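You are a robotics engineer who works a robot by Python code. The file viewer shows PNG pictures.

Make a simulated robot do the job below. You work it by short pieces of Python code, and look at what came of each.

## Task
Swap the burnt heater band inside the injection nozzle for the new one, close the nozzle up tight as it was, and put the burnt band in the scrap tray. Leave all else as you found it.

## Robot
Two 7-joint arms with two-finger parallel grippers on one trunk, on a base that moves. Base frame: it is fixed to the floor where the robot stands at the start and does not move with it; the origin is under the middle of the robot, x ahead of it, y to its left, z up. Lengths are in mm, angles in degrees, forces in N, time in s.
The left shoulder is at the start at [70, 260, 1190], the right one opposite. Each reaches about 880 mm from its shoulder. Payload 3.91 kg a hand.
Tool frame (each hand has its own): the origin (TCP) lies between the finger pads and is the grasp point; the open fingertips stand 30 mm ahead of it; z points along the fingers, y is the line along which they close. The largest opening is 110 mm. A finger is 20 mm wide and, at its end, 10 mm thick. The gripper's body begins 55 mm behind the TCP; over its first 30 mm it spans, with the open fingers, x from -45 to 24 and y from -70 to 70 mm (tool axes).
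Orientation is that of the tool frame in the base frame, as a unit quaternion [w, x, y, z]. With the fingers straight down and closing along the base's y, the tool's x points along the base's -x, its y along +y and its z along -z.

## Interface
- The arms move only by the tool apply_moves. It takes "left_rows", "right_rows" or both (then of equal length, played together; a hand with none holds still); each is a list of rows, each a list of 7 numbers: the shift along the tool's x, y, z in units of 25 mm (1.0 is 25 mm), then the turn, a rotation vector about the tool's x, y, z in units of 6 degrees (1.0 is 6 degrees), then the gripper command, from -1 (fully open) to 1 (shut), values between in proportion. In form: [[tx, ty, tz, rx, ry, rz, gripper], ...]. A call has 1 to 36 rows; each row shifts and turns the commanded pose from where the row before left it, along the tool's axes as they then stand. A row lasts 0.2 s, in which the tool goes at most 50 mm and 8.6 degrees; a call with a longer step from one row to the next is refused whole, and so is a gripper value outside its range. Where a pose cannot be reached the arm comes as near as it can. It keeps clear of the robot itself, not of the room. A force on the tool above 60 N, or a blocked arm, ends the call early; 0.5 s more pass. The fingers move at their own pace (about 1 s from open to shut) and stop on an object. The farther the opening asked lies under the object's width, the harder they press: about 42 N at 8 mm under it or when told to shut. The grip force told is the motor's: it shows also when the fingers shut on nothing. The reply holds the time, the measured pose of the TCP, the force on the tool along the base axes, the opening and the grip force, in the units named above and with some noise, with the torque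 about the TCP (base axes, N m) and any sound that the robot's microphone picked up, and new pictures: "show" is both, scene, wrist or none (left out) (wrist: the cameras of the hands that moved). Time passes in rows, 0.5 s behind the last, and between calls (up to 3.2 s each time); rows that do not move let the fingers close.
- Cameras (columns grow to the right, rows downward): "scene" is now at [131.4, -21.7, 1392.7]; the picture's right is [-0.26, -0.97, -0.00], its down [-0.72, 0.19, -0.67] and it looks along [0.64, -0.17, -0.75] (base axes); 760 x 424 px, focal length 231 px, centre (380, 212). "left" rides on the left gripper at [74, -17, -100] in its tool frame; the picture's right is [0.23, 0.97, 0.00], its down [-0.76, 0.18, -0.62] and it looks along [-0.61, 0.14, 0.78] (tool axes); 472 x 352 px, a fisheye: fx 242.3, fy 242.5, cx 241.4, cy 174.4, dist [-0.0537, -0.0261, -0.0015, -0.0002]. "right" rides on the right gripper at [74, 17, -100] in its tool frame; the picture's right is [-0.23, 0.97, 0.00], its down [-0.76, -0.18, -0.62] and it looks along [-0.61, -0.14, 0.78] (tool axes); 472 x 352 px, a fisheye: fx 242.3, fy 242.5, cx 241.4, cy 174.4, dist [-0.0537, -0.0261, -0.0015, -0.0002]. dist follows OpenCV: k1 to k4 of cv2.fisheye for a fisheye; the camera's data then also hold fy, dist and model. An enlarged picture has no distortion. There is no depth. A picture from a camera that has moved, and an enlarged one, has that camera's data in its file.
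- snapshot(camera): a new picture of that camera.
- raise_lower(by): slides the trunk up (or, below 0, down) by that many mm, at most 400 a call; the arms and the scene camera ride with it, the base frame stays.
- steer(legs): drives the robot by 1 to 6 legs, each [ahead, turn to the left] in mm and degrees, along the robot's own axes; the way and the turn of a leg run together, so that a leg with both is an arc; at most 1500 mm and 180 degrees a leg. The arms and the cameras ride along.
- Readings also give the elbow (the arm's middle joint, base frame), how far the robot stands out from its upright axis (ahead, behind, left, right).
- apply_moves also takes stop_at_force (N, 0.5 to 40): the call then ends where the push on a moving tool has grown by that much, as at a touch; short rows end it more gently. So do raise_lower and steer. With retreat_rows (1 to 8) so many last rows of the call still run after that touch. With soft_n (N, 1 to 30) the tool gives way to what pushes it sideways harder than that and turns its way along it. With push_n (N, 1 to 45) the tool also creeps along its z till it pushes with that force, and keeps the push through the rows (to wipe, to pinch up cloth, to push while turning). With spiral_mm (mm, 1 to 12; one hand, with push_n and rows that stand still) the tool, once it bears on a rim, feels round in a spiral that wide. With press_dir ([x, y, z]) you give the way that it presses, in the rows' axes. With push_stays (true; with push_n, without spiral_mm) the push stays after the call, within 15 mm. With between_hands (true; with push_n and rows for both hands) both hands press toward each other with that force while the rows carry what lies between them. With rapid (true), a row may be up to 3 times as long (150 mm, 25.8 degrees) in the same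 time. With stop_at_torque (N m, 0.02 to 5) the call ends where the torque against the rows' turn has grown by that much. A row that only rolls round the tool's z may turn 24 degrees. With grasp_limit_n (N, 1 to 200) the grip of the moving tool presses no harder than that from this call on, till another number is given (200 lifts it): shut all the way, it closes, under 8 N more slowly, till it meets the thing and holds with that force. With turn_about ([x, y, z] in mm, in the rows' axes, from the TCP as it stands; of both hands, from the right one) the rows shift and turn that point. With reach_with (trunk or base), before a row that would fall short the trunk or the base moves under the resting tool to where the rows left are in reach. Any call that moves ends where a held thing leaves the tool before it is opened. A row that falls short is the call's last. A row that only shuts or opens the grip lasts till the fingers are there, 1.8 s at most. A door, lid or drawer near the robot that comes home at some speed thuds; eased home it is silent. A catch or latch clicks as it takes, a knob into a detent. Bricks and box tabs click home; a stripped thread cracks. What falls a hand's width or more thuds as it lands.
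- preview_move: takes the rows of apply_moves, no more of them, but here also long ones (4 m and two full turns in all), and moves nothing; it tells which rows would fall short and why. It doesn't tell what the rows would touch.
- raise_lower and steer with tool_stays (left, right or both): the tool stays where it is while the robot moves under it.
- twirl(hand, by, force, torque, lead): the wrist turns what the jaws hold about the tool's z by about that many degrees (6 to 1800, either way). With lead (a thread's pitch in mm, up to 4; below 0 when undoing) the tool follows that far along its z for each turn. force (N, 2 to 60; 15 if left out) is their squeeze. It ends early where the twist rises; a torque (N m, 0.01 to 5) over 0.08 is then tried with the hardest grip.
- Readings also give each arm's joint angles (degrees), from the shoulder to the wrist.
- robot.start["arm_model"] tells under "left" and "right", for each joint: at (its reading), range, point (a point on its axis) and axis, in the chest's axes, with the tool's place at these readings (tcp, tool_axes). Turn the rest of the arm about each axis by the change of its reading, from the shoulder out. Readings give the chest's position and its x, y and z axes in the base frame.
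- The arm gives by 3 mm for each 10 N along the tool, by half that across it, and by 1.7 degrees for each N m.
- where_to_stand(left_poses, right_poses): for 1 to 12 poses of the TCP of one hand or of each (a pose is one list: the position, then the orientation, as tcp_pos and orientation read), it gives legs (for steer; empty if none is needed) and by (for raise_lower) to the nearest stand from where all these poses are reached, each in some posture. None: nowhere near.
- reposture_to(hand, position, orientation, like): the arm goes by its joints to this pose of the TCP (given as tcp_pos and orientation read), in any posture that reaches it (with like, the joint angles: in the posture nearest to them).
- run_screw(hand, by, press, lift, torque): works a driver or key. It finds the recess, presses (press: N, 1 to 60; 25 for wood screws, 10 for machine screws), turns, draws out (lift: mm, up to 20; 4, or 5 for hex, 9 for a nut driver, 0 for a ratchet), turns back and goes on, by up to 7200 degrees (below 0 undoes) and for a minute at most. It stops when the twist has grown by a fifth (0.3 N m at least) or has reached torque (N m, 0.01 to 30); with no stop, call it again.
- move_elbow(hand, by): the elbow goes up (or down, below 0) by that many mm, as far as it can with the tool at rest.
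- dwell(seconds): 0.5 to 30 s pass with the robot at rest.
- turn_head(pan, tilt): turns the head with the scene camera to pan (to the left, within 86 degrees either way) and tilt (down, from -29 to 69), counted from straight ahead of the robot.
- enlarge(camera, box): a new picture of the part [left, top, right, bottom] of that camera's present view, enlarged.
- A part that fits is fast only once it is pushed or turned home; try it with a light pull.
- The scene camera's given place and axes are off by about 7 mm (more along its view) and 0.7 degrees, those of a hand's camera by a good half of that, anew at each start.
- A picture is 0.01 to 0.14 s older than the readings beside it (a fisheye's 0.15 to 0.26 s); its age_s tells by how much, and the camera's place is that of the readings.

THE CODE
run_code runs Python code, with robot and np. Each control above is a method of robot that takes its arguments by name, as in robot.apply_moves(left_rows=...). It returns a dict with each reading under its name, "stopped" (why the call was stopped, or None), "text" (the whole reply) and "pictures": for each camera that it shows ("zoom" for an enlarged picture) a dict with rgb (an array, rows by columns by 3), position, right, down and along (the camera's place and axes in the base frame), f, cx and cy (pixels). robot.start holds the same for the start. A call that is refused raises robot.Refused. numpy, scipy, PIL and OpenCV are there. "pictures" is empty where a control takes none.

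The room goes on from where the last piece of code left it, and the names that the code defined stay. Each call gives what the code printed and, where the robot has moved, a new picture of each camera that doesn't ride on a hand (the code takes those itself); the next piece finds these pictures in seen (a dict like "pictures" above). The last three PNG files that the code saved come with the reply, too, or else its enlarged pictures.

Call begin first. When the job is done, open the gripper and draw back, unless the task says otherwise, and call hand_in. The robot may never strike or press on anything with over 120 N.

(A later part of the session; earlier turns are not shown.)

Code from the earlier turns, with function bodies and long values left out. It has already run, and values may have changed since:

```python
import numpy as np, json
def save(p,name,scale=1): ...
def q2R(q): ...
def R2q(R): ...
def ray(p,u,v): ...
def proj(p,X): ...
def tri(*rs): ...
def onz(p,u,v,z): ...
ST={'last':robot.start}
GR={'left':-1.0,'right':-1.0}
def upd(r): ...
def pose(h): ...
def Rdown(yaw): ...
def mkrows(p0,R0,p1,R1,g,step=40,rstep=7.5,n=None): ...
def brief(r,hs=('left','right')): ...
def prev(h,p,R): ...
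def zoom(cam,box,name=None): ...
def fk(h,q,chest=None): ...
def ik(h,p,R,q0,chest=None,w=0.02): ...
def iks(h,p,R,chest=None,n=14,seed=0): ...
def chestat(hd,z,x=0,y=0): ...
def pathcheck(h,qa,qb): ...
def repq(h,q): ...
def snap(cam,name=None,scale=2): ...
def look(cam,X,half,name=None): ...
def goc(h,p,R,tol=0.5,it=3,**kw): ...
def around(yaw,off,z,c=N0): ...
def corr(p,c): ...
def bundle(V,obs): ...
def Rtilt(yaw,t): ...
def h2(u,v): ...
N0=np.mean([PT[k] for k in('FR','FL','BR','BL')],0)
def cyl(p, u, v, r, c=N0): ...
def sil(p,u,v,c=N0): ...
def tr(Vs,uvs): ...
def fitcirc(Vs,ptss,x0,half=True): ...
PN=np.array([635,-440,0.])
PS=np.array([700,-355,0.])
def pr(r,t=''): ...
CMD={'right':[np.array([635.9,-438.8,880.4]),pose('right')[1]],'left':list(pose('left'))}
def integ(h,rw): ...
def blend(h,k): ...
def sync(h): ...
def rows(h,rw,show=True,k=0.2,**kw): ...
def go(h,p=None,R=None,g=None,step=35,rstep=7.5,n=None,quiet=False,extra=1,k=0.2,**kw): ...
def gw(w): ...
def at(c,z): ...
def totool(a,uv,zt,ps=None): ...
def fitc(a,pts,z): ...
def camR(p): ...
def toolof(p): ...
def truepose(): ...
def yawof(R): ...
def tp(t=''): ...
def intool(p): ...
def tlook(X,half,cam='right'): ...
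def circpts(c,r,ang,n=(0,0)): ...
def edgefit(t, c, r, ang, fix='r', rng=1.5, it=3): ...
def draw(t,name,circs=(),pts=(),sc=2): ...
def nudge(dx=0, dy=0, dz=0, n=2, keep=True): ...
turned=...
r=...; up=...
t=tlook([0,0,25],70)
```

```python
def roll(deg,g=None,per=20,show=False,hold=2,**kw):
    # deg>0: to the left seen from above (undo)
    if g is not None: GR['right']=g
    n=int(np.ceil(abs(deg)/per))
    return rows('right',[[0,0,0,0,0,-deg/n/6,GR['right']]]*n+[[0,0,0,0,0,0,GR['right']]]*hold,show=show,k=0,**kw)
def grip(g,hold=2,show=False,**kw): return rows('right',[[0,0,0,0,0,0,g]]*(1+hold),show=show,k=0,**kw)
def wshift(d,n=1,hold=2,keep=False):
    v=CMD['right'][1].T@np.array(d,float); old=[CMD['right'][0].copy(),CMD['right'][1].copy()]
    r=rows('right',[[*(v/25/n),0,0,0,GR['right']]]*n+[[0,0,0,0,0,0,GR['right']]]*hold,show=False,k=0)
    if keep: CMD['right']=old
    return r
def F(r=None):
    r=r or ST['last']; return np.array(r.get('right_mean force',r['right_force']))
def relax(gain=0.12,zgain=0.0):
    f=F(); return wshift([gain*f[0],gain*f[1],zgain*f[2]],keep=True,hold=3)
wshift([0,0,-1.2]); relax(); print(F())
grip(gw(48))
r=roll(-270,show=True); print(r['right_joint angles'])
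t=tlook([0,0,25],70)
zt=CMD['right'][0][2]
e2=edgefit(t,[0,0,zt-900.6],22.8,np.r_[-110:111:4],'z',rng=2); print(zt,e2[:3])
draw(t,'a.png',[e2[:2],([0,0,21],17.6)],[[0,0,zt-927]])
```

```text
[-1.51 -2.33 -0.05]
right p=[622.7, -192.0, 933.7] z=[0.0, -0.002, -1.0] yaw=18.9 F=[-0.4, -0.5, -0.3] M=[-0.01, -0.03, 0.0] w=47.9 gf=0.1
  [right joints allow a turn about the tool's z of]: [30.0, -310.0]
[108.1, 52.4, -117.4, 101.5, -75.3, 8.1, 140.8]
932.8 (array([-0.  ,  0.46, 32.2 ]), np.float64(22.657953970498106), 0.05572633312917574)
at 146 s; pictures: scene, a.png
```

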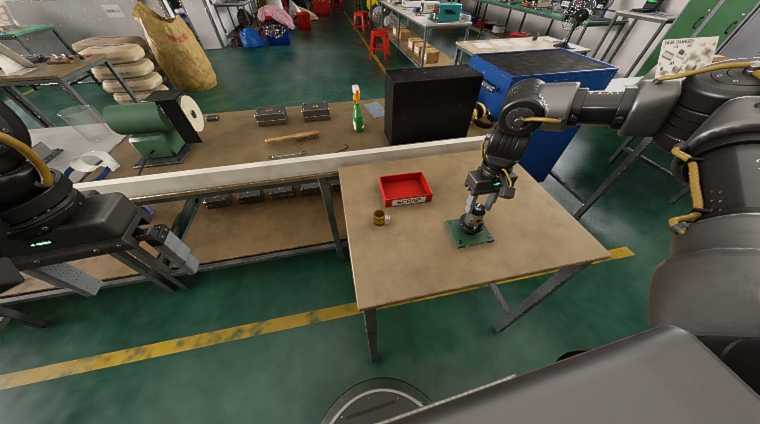

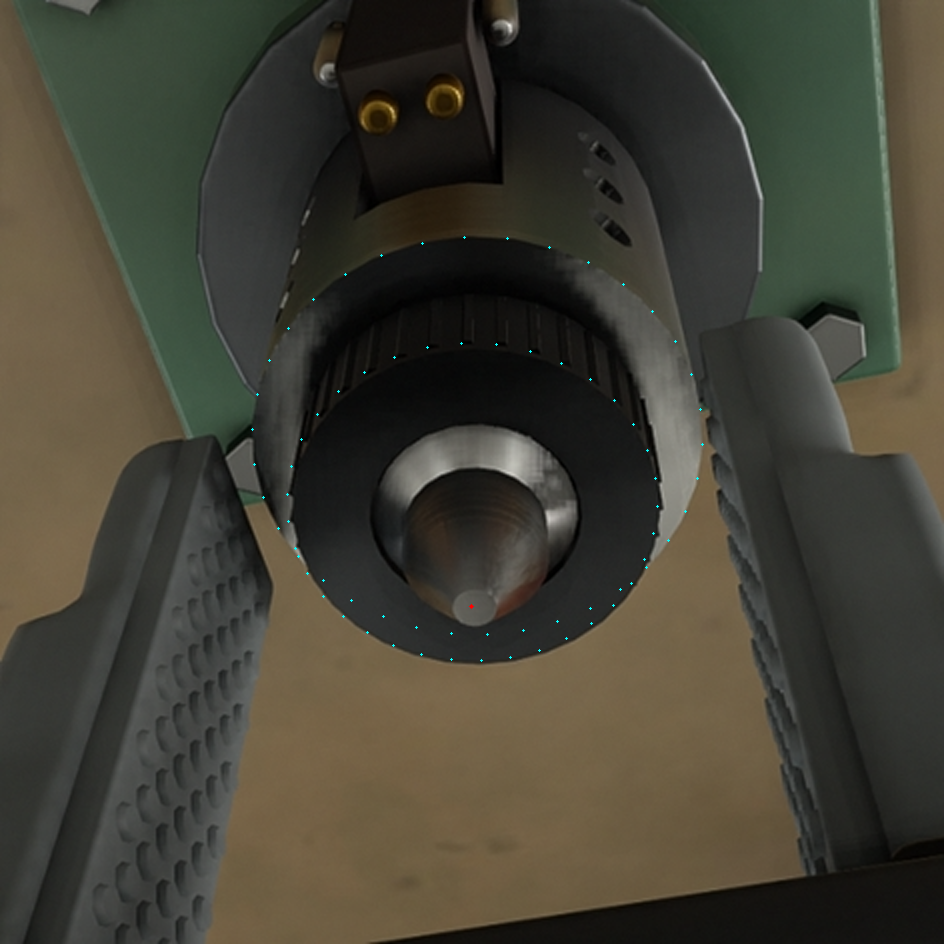

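```python
nudge(0,0.3)
grip(1,hold=3); print(F(),ST['last']['right_gripper_width'])
relax(); wshift([0,0,1.0],hold=3); print(F())
def stroke(total=270,d=45):
    global turned
    for i in range(int(total/d)):
        r=roll(d,hold=3); turned+=d; f=F()
        print(turned,'cmd z %.1f'%CMD['right'][0][2],f,r['right_moment'],r['right_gripper_width'],[(k,r[k]) for k in r if 'sound' in k.lower() or 'heard' in k.lower()])
        if r['stopped']: return False
        dz=np.clip((f[2]+2.5)*0.25,-0.6,0.6)
        wshift([0.1*f[0],0.1*f[1],dz],hold=2)
    return True
stroke()
t=tlook([0,0,25],70); draw(t,'a.png',[([0,0,21],17.6),([0,0,31.9],22.8)],[[0,0,5.5]])
```

```text
[-0.23 -0.2   0.41] 34.8
[-0.74  0.77 -2.12]
225.0 cmd z 933.8 [-0.25 -0.24  0.52] [-0.01, 0.07, 0.04] 34.8 []
270.0 cmd z 934.4 [-0.06 -2.47  0.95] [-0.01, 0.0, -0.01] 34.8 []
315.0 cmd z 935.0 [-0.96 -0.31  0.52] [0.13, -0.14, 0.03] 34.8 []
360.0 cmd z 935.6 [-1.01  0.18 -1.76] [0.2, 0.06, 0.0] 34.8 []
405.0 cmd z 935.8 [ 1.52  0.62 -1.86] [-0.08, -0.04, 0.06] 34.8 []
450.0 cmd z 935.9 [-1.09  0.1  -2.28] [0.05, -0.06, 0.04] 34.8 []
at 162 s; pictures: scene, a.png
```

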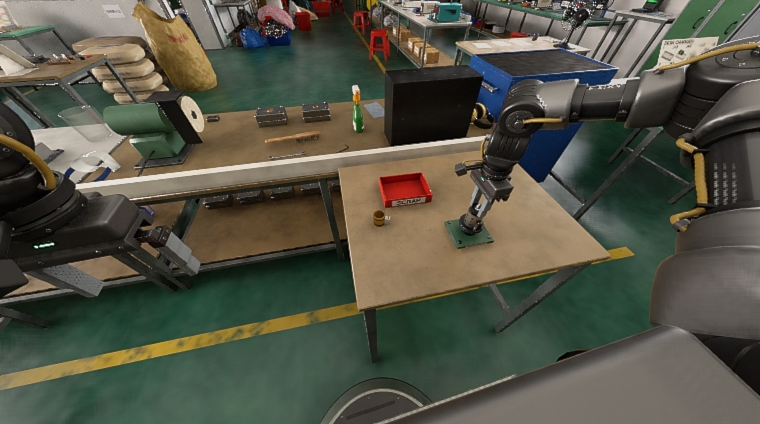

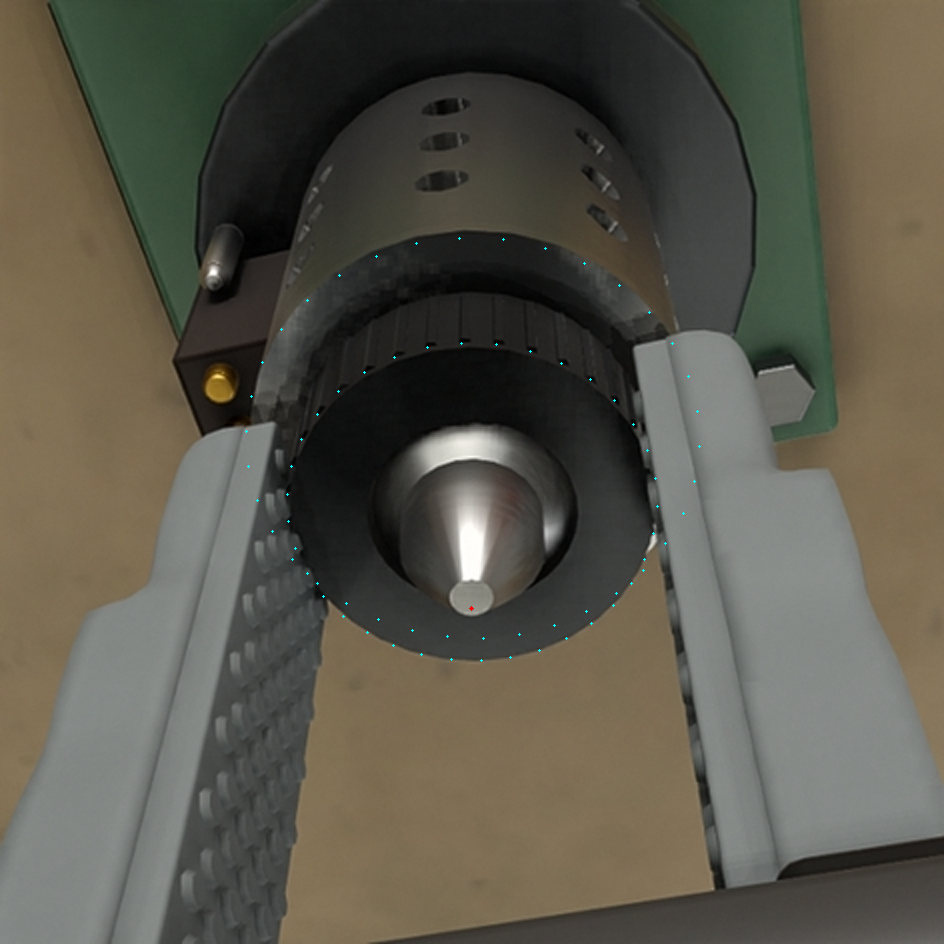

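```python
def regrip(back=270):
    f=F(); wshift([0,0,np.clip(f[2]*0.3,-1.2,0)],hold=1)
    grip(gw(48),hold=1); roll(-back,hold=1); grip(1,hold=3)
    relax(); 
def stroke(total=270,d=45,pitch=2.0):
    global turned
    for i in range(int(total/d)):
        n=3
        r=rows('right',[[0,0,-pitch*d/360/n/25,0,0,-d/n/6,1]]*n+[[0,0,0,0,0,0,1]]*3,show=False,k=0); turned+=d; f=F()
        print(turned,'cmd z %.1f'%CMD['right'][0][2],f,r['right_moment'],r['right_gripper_width'],[(k,r[k]) for k in r if 'sound' in k.lower() or 'heard' in k.lower()])
        if r['stopped']: return False
        dz=np.clip((f[2]+3)*0.25,-0.6,0.8)
        wshift([0.1*f[0],0.1*f[1],dz],hold=3)
    return True
def pulltest():
    up=0
    while F()[2]>-3 and up<4:
        wshift([0,0,0.8],hold=3); up+=0.8
    print('pull',up,F(),CMD['right'][0]); return up>=4
for s in range(2):
    regrip(); 
    if pulltest(): break
    stroke()
    if pulltest(): break
t=tlook([0,0,25],70); draw(t,'a.png',[([0,0,21],17.6),([0,0,31.9],22.8)],[[0,0,5.5]])
```

```text
pull 1.6 [-1.36  0.84 -3.2 ] [ 620.05 -191.54  936.89]
495.0 cmd z 937.1 [-2.01  0.25 -3.36] [0.06, 0.02, 0.08] 35.0 []
540.0 cmd z 937.3 [ 0.56  1.14 -5.63] [0.04, 0.06, -0.06] 35.0 []
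585.0 cmd z 937.0 [ 1.6   0.48 -2.89] [0.03, -0.02, 0.01] 35.0 []
630.0 cmd z 937.2 [-1.68  0.97 -6.04] [0.02, -0.02, 0.02] 35.0 []
675.0 cmd z 936.9 [ 1.82 -1.64 -2.38] [-0.02, -0.03, 0.01] 35.0 []
720.0 cmd z 937.3 [-1.94 -0.8  -3.62] [0.01, 0.01, 0.06] 35.0 []
pull 0 [-2.26  0.53 -3.08] [ 619.89 -191.5   937.13]
pull 1.6 [-1.1   1.09 -3.16] [ 619.89 -191.5   937.81]
765.0 cmd z 938.1 [ 2.11 -1.94 -1.85] [0.01, 0.0, -0.04] 35.0 []
810.0 cmd z 938.6 [ 0.74  1.05 -2.92] [0.0, -0.02, 0.01] 35.0 []
855.0 cmd z 938.9 [ 1.09  0.98 -5.54] [-0.02, -0.04, 0.0] 35.0 []
900.0 cmd z 938.5 [ 0.82  1.33 -2.84] [0.08, 0.02, 0.02] 35.0 []
945.0 cmd z 938.8 [ 1.53  0.26 -2.35] [-0.04, -0.02, 0.04] 35.0 []
990.0 cmd z 939.2 [-1.82  0.88 -3.32] [0.04, -0.05, 0.02] 35.0 []
pull 0 [-2.18  1.02 -3.23] [ 620.34 -191.25  939.14]
at 207 s; pictures: scene, a.png
```

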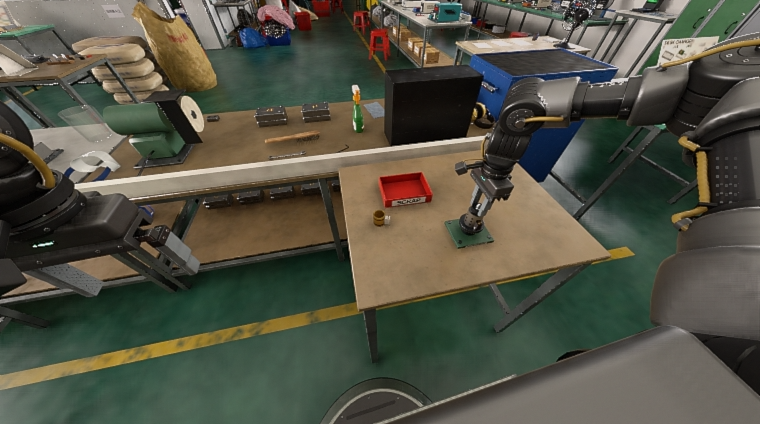

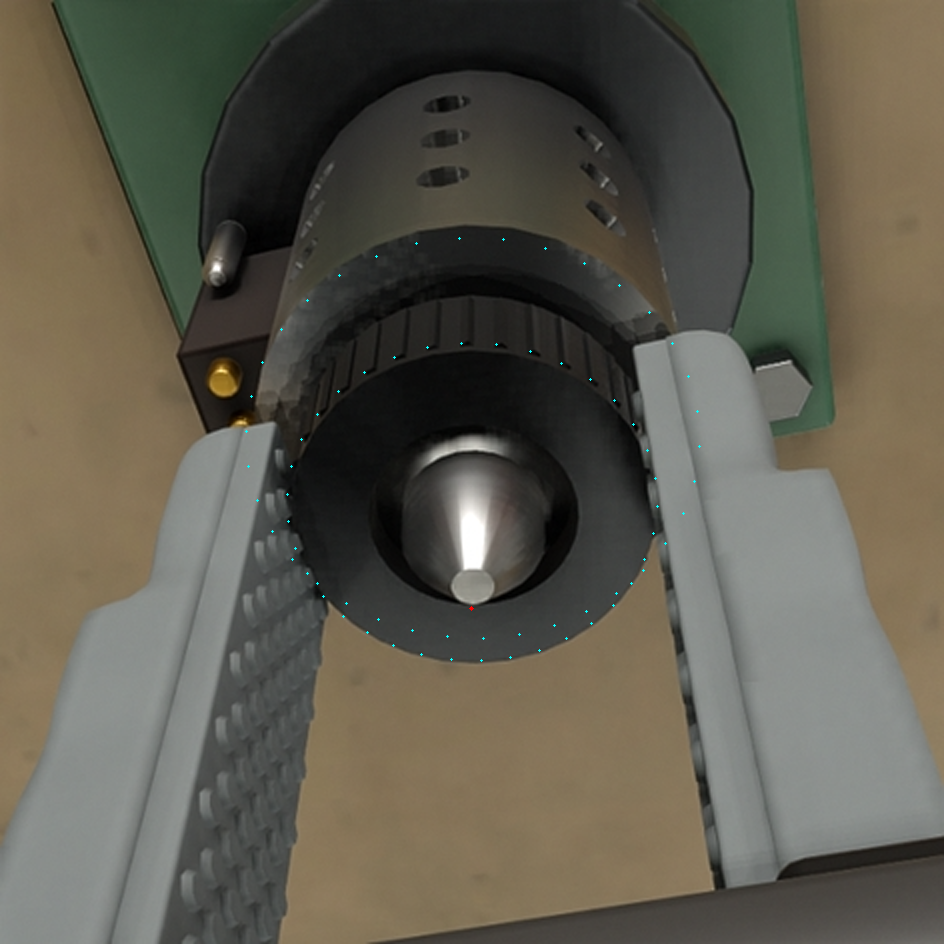

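```python
free=False
for s in range(2):
    regrip(); 
    if pulltest(): free=True; break
    stroke(pitch=1.5)
    if pulltest(): free=True; break
print(free,turned)
t=tlook([0,0,25],70); draw(t,'a.png',[([0,0,21],17.6),([0,0,31.9],22.8)],[[0,0,5.5]])
```

```text
pull 3.2 [ 1.39  1.28 -5.73] [ 620.34 -191.25  941.37]
1035.0 cmd z 941.6 [-2.64  2.32 -6.7 ] [0.01, -0.09, -0.01] 35.0 []
1080.0 cmd z 941.1 [ 0.66  0.55 -3.26] [0.03, -0.06, 0.08] 35.0 []
1125.0 cmd z 941.3 [-1.73  0.86 -3.67] [0.03, 0.02, 0.02] 35.0 []
1170.0 cmd z 941.3 [-1.48 -2.28 -3.06] [0.02, 0.02, -0.02] 35.0 []
1215.0 cmd z 941.5 [-1.22 -2.35 -5.34] [-0.05, -0.03, -0.06] 35.0 []
1260.0 cmd z 941.1 [ 0.56 -0.48 -3.27] [-0.02, -0.03, 0.0] 35.0 []
pull 1.6 [ 1.19  1.55 -5.26] [ 619.75 -191.38  942.59]
pull 0.8 [-4.55  1.48 -5.48] [ 619.75 -191.38  942.19]
1305.0 cmd z 942.4 [-2.62 -0.39 -5.61] [0.0, 0.0, -0.03] 34.8 []
1350.0 cmd z 942.0 [ 3.55 -2.09 -1.92] [-0.04, -0.04, 0.0] 34.8 []
1395.0 cmd z 942.4 [ 3.86  0.15 -5.13] [-0.02, -0.03, -0.03] 34.8 []
1440.0 cmd z 942.1 [ 1.3   1.2  -4.45] [0.04, -0.03, -0.01] 34.8 []
1485.0 cmd z 941.9 [-0.1   0.2  -0.64] [0.0, -0.02, 0.01] 34.8 []
1530.0 cmd z 942.7 [ 0.01 -0.32 -0.6 ] [0.04, 0.0, 0.0] 34.8 []
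pull 4.0 [ 0.09 -0.03 -0.52] [ 620.35 -191.51  947.28]
True 1530.0
at 259 s; pictures: scene, a.png
```

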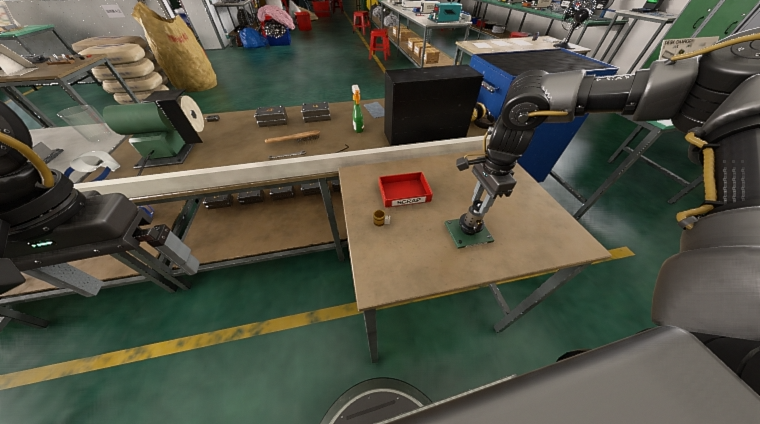

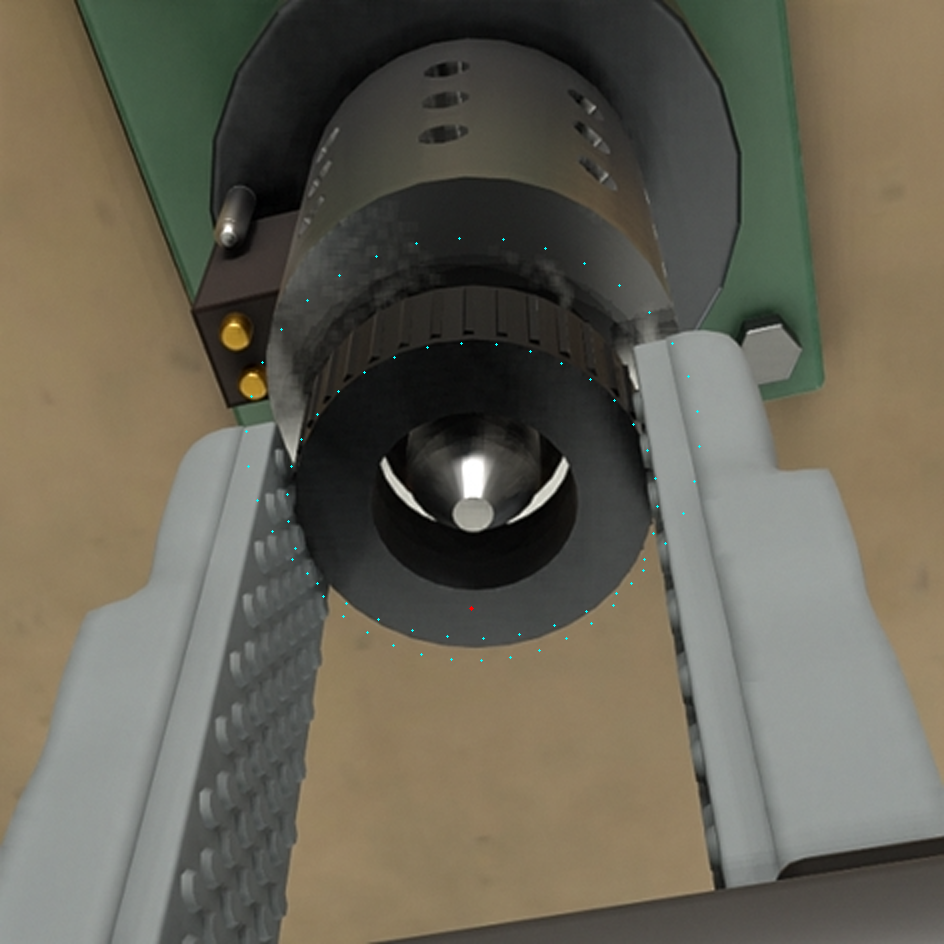

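```python
r=go('right',CMD['right'][0]+[0,0,45],step=5,k=0,stop_at_force=5)
t=tlook([0,0,25],70)
e=edgefit(t,[0,0,23],9.95,np.r_[0:360:6],'r'); print('nut hole in tool',e[:3]); draw(t,'a.png',[e[:2]])
if not r['stopped']:
    go('right',[625,-300,990],Rdown(180),quiet=True)
    go('right',at(PN,960),Rdown(110),quiet=True)
    r=go('right',at(PN,850),Rdown(110),step=20)
    print(r['right_joint angles'])
    r=go('right',at(PN,828),Rdown(110),step=1,stop_at_force=2.5,extra=0)
    r=rows('right',[[0,0,0,0,0,0,1]]*3); print(F())
t=tlook([0,0,25],70); draw(t,'b.png',[e[:2]])
```

```text
right p=[621.1, -192.8, 993.4] z=[0.002, -0.001, -1.0] yaw=-71.2 F=[-0.8, 0.5, 0.1] M=[0.0, -0.06, -0.01] w=34.8 gf=41.6
  [right joints allow a turn about the tool's z of]: [300.0, -40.0]
nut hole in tool (array([-0.19,  0.14, 22.92]), 9.95, 0.025841884894758138)
right p=[635.6, -439.5, 851.4] z=[0.002, -0.001, -1.0] yaw=109.8 F=[0.2, 0.2, -0.8] M=[0.02, 0.01, -0.01] w=34.8 gf=42.3
  [right joints allow a turn about the tool's z of]: [170.0, -180.0]
[104.8, 73.3, -127.9, 79.2, -67.5, 8.4, 8.5]
STOPPED: stopped in row 17 (right hand): the force on the tool changed by as much as was asked; the commanded pose now lies on the row's line, as far along as the tool got
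right p=[635.4, -440.1, 835.3] z=[-0.001, -0.002, -1.0] yaw=109.8 F=[0.1, 0.4, -0.7] M=[-0.01, -0.02, -0.01] w=34.8 gf=41.9
  [right joints allow a turn about the tool's z of]: [170.0, -180.0]
right p=[634.2, -441.2, 834.7] z=[-0.001, -0.002, -1.0] yaw=109.8 F=[-0.2, -1.1, -0.9] M=[-0.03, 0.01, 0.01] w=34.8 gf=42.6
  [right joints allow a turn about the tool's z of]: [170.0, -180.0]
[ 0.13  0.13 -0.72]
at 274 s; pictures: scene, a.png, b.png
```

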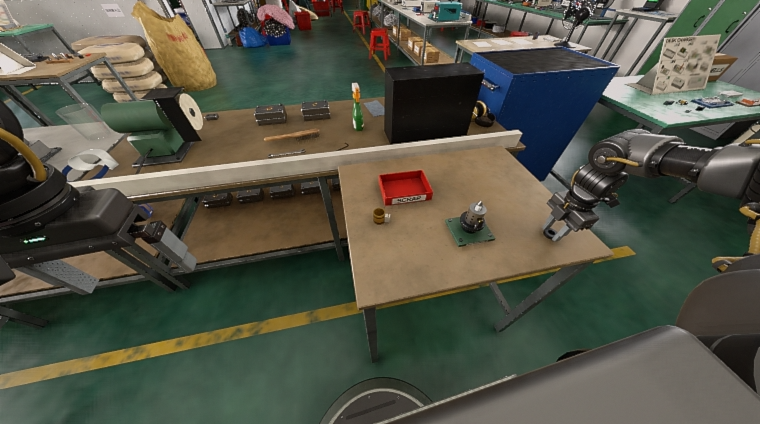

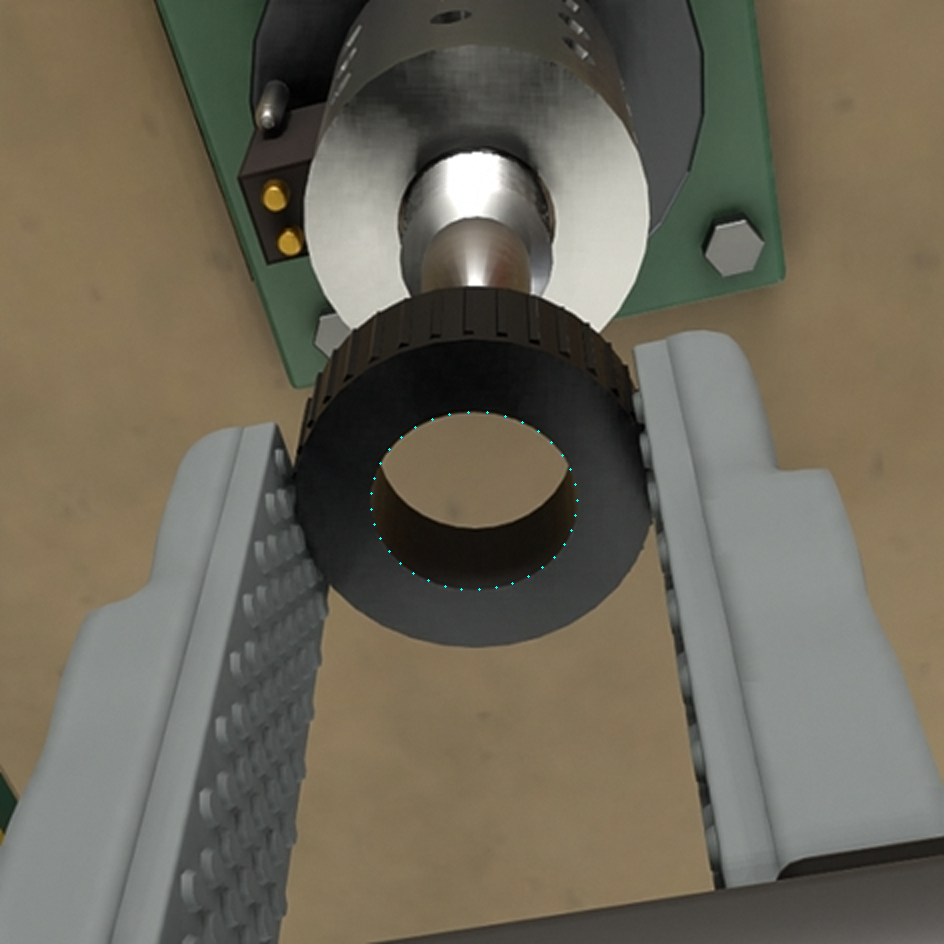

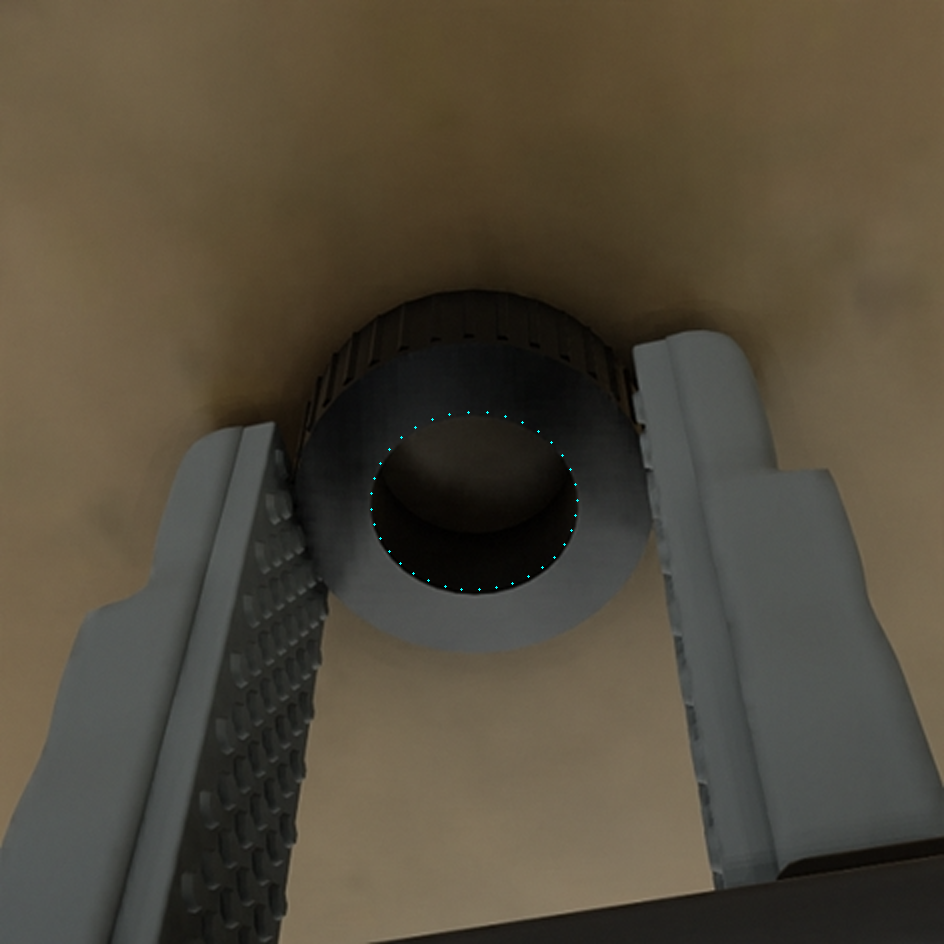

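```python
for i in range(4):
    wshift([0,0,-0.3],hold=3); print(F())
    if F()[2]>0.2: break
grip(gw(56),hold=2); NUTP=[CMD['right'][0].copy(),CMD['right'][1].copy()]
go('right',CMD['right'][0]+[0,0,30],step=10,quiet=True)
t=tlook([0,0,50],70); draw(t,'a.png')
go('right',at(PN,960),Rdown(100),quiet=True)
go('right',[625,-300,990],Rdown(60),quiet=True,g=gw(64))
go('right',at(N0,990),Rdown(19.4),quiet=True,k=0.3)
for i in range(2): go('right',at(N0,975-10*i),Rdown(19.4),quiet=True,k=0.3,step=10)
r=go('right',at(N0,960),Rdown(19.4),k=0); print(r['right_joint angles'])
t=tlook([0,0,55],70)
e2=edgefit(t,[0,0,59.4],22.7,np.r_[0:360:4],'r',rng=2.5); print(e2[:3]); draw(t,'b.png',[e2[:2]],[[0,0,33]])
```

```text
[-0.28 -0.01 -0.67]
[-0.27 -0.34  0.57]
right p=[620.2, -191.6, 959.8] z=[-0.0, 0.002, -1.0] yaw=19.2 F=[0.1, -0.7, -0.1] M=[0.01, 0.04, -0.01] w=63.8 gf=0.1
  [right joints allow a turn about the tool's z of]: [30.0, -310.0]
[115.9, 51.2, -125.0, 103.2, -72.5, 12.4, 141.9]
(array([-2.64, -0.19, 59.07]), 22.7, 0.03955900724173844)
at 286 s; pictures: scene, a.png, b.png
```

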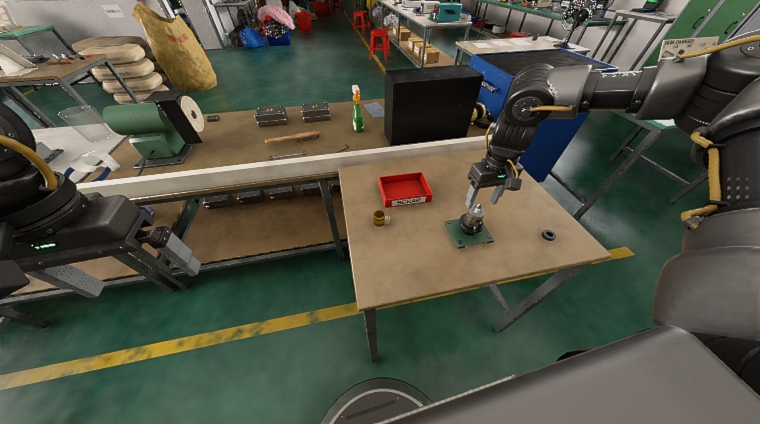

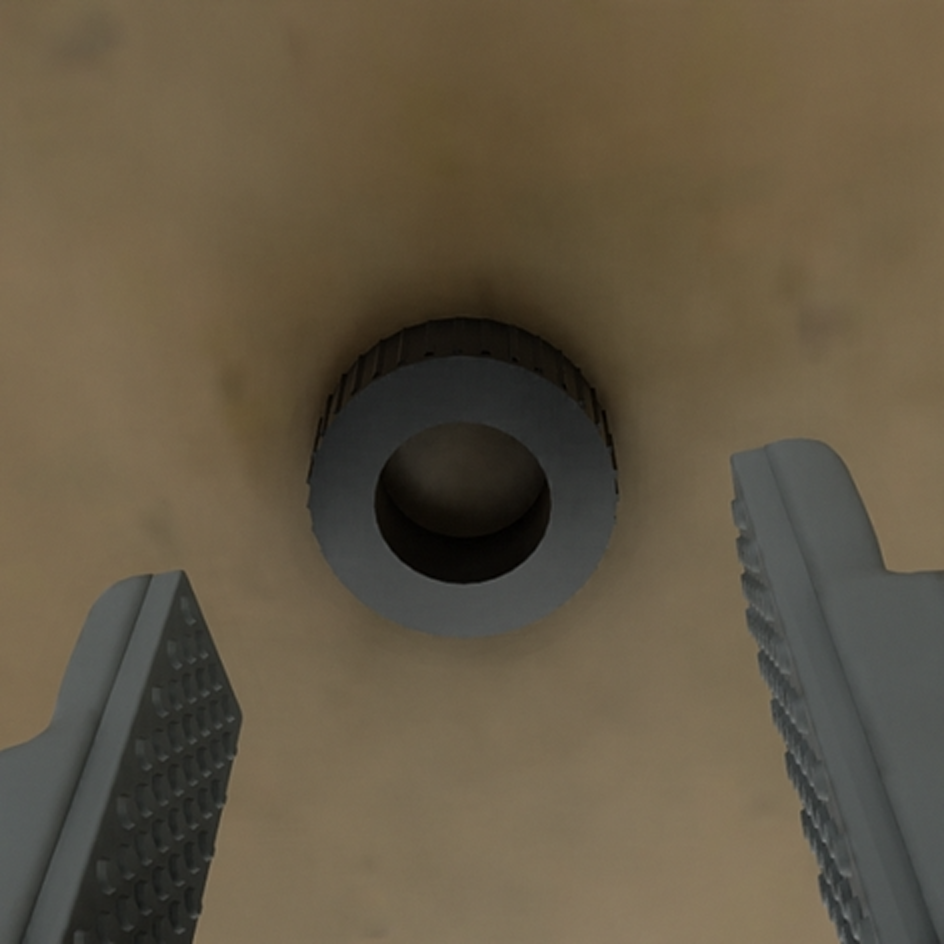

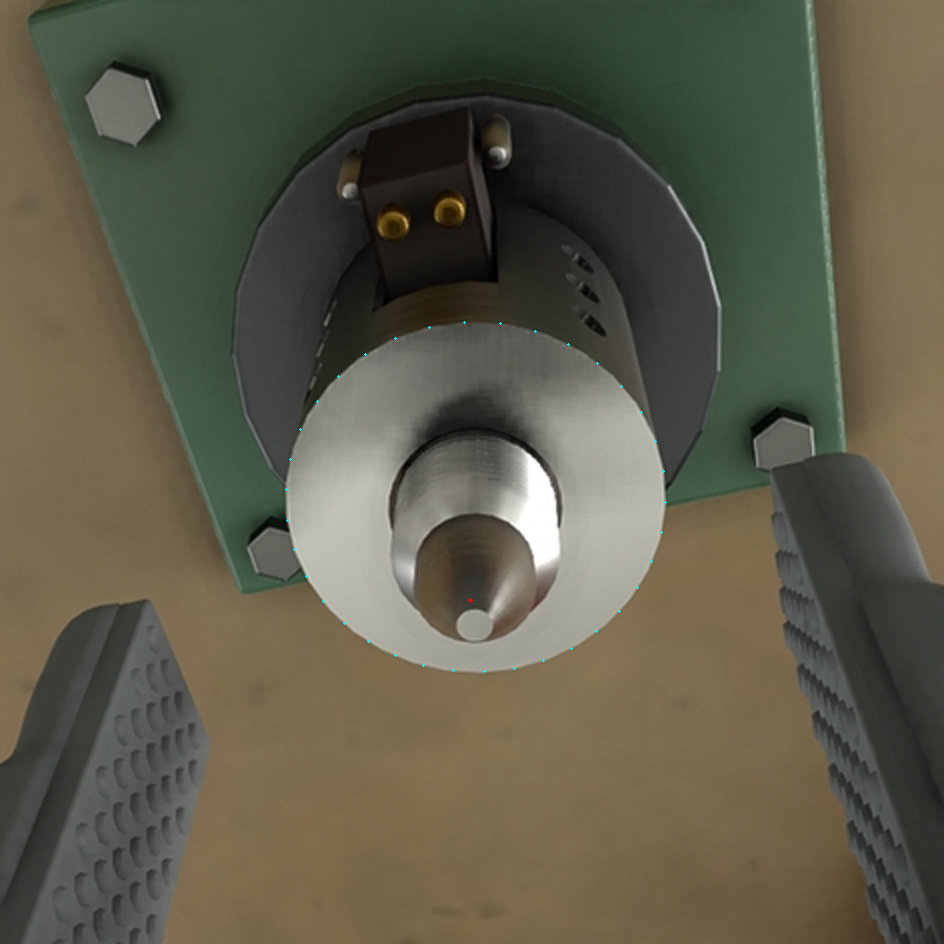

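```python
nudge(-2.6,-0.2)
t=tlook([0,0,55],70); e2=edgefit(t,[0,0,59.4],22.7,np.r_[0:360:4],'r',rng=2); print(e2[:3])
r=go('right',at(N0,906),Rdown(19.4),step=4,k=0,stop_at_force=4,extra=2)
t=tlook([0,0,20],85); e2=edgefit(t,[0,0,5.4],22.7,np.r_[0:360:4],'r',rng=2); print(e2[:3]); draw(t,'a.png',[e2[:2]])
nudge(e2[0][0],e2[0][1])
r=grip(1,hold=4,show=True); print(F())
REF_sh=tlook([0,0,30],85); e2=edgefit(REF_sh,[0,0,5.4],22.7,np.r_[0:360:4],'r',rng=2); print(e2[:3]); draw(REF_sh,'b.png',[e2[:2]])
```

```text
(array([-0.25,  0.38, 58.51]), 22.7, 0.0384649490959994)
right p=[622.8, -190.8, 905.2] z=[-0.0, 0.002, -1.0] yaw=19.2 F=[0.0, -0.2, 0.0] M=[0.0, 0.01, 0.02] w=63.8 gf=0.0
  [right joints allow a turn about the tool's z of]: [30.0, -310.0]
(array([ 1.52, -0.09,  5.9 ]), 22.7, 0.04190005884989745)
right p=[622.2, -192.2, 905.0] z=[0.001, -0.004, -1.0] yaw=19.5 F=[0.6, 0.0, 0.5] M=[-0.03, -0.02, 0.0] w=46.1 gf=41.5
  [right joints allow a turn about the tool's z of]: [30.0, -310.0]
[0.04 0.01 0.29]
(array([-0.68, -0.14,  6.14]), 22.7, 0.07982870241302109)
at 292 s; pictures: scene, a.png, b.png
```

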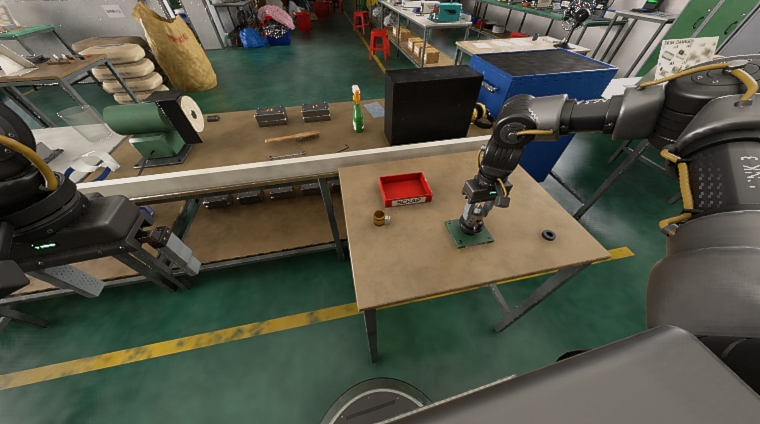

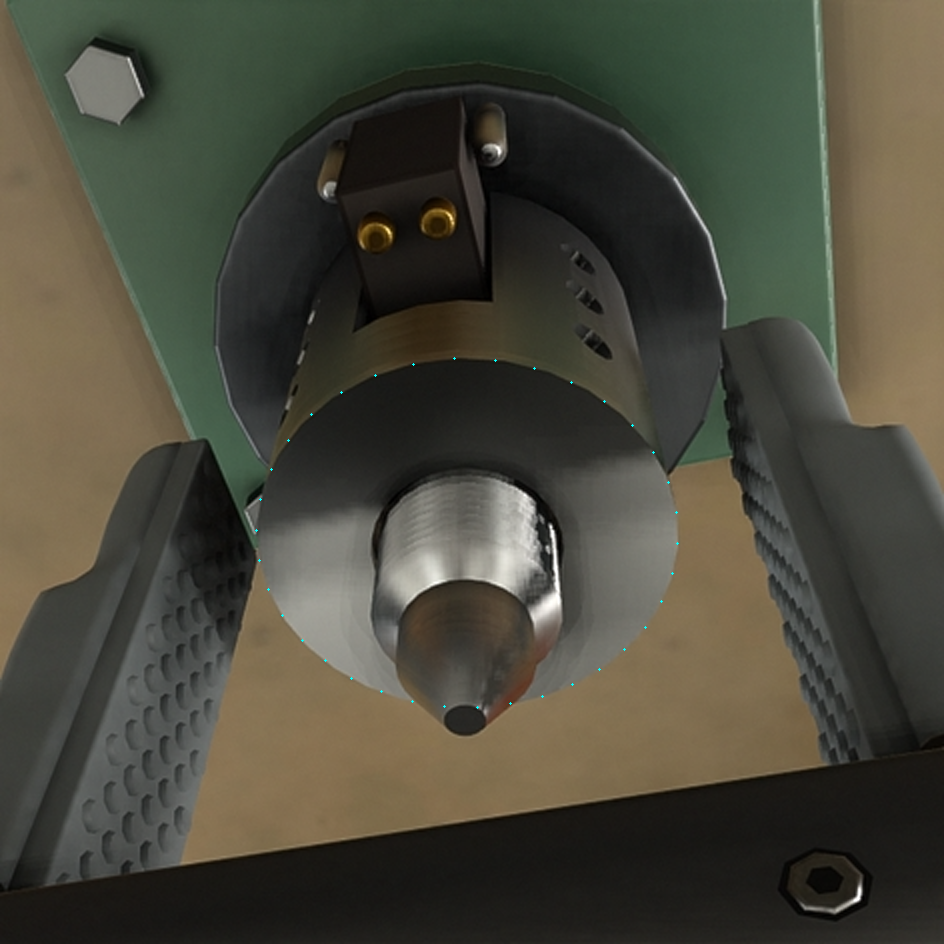

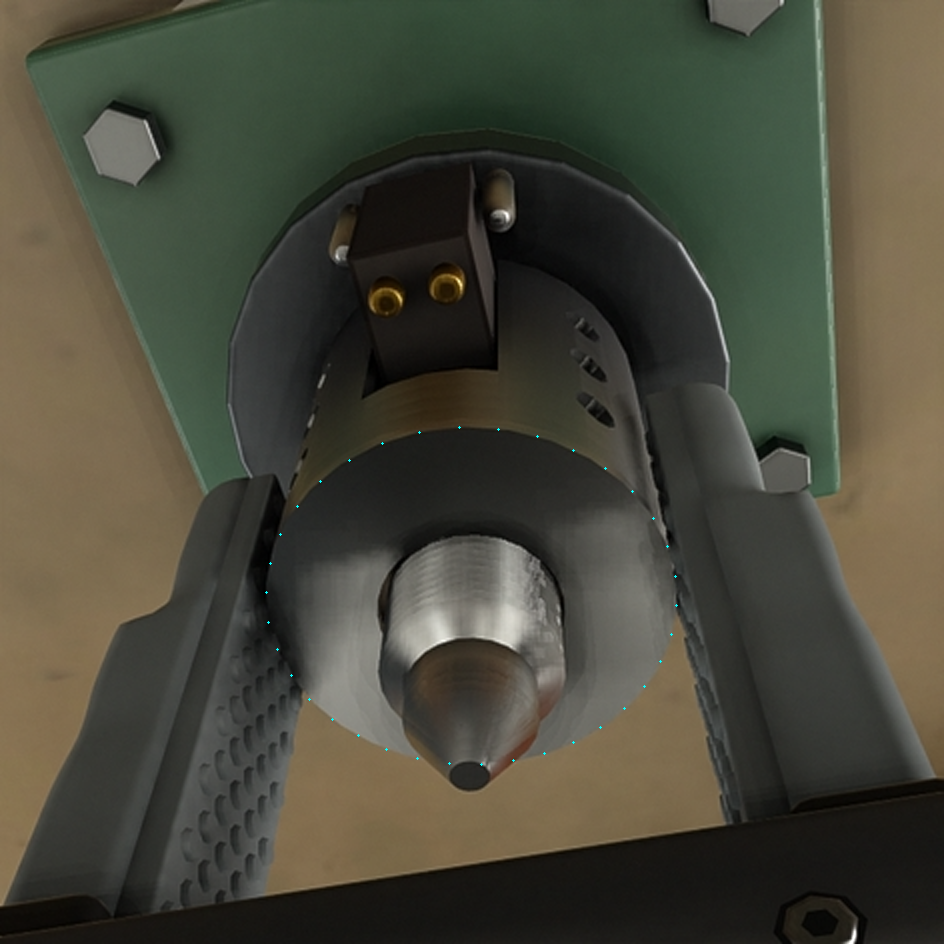

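```python
SH0=[CMD['right'][0].copy(),CMD['right'][1].copy()]; SH0m=pose('right')
REFS={}
for z in (916,936,956,976,1000):
    r=go('right',at(SH0[0],z),SH0[1],step=2.5,k=0,stop_at_force=7,extra=3,quiet=True); print(z,r['right_tcp_pos'],F(),r['right_moment'])
    REFS[z]=tlook([0,0,55],85)
    if r['stopped']: break
draw(REFS[936],'a.png'); draw(REFS[z],'b.png')
S1=zoom('scene',[435,170,525,255],'c.png')
```

```text
916 [623.2, -191.3, 916.8] [-0.32  0.34 -0.98] [0.03, 0.0, -0.02]
936 [620.7, -191.3, 934.7] [-0.25  0.01 -1.5 ] [0.01, 0.03, -0.02]
956 [621.5, -189.8, 955.6] [ 0.06 -0.49 -0.84] [-0.04, -0.02, -0.05]
976 [623.5, -191.3, 974.4] [-0.48  0.02 -1.08] [-0.03, 0.05, -0.02]
1000 [621.8, -190.1, 998.8] [-0.1  -0.27 -1.1 ] [-0.01, 0.0, -0.01]
at 304 s; pictures: scene, a.png, b.png, c.png
```

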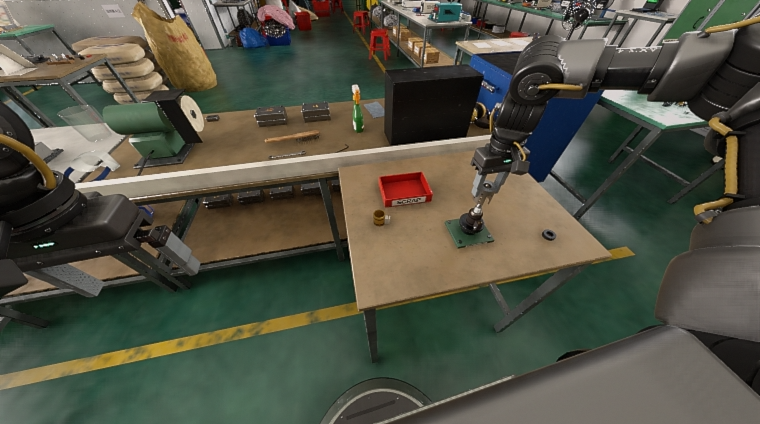

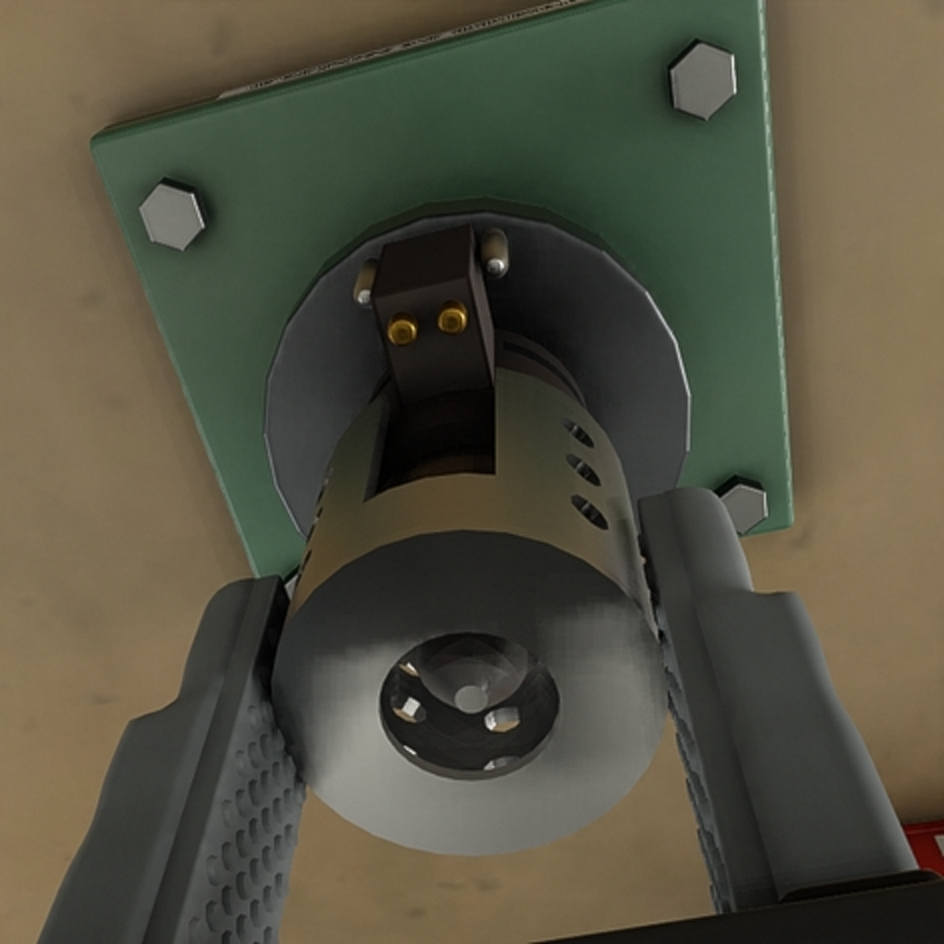

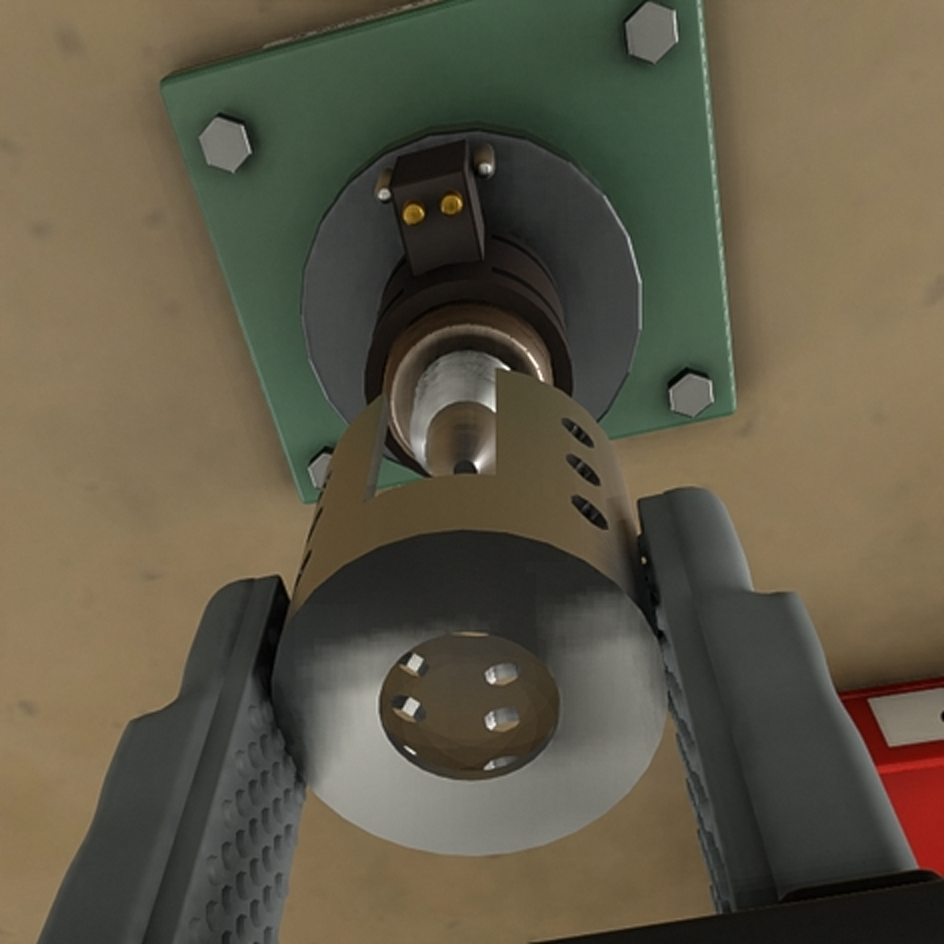

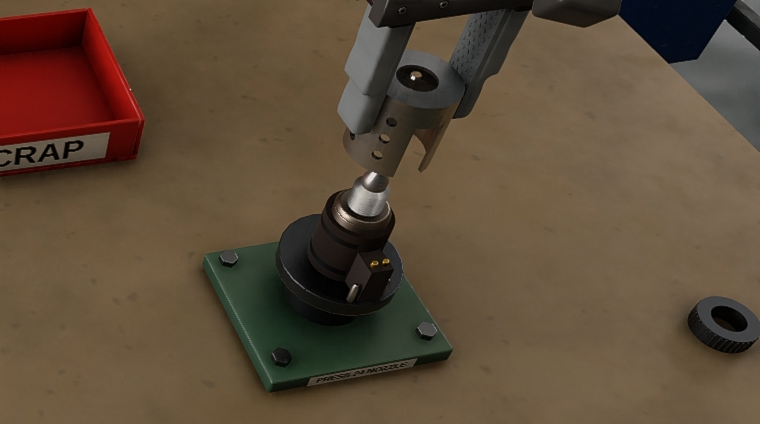

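```python
r=go('right',at(PS,1000),Rdown(19.4),step=25)
r=go('right',at(PS,872),Rdown(19.4),step=15,extra=2); print(r['right_joint angles'])
r=go('right',at(PS,852),Rdown(19.4),step=0.8,stop_at_force=2.5,extra=0,k=0)
r=rows('right',[[0,0,0,0,0,0,1]]*3,show=False); print(F())
for i in range(5):
    if F()[2]>0.0: break
    wshift([0,0,-0.3],hold=3); print(F())
t=tlook([0,0,30],85); draw(t,'a.png',[e2[:2]])
```

```text
right p=[700.4, -353.9, 1000.6] z=[-0.001, -0.006, -1.0] yaw=19.6 F=[0.1, -0.1, -0.7] M=[0.01, -0.01, -0.01] w=46.1 gf=42.2
  [right joints allow a turn about the tool's z of]: [70.0, -280.0]
right p=[702.3, -353.7, 873.4] z=[-0.001, -0.004, -1.0] yaw=19.6 F=[-0.6, 0.4, -1.6] M=[-0.01, 0.01, -0.03] w=46.1 gf=42.1
  [right joints allow a turn about the tool's z of]: [70.0, -280.0]
[103.7, 57.6, -129.0, 70.1, -66.6, 15.7, 105.9]
STOPPED: stopped in row 25 (right hand): the force on the tool changed by as much as was asked; the commanded pose now lies on the row's line, as far along as the tool got
right p=[701.3, -352.8, 855.7] z=[-0.003, -0.007, -1.0] yaw=19.6 F=[0.4, -0.3, -1.5] M=[-0.03, 0.0, 0.02] w=46.1 gf=41.7
  [right joints allow a turn about the tool's z of]: [70.0, -280.0]
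[ 0.21 -0.12 -1.53]
[0.47 0.13 0.37]
at 315 s; pictures: scene, a.png
```

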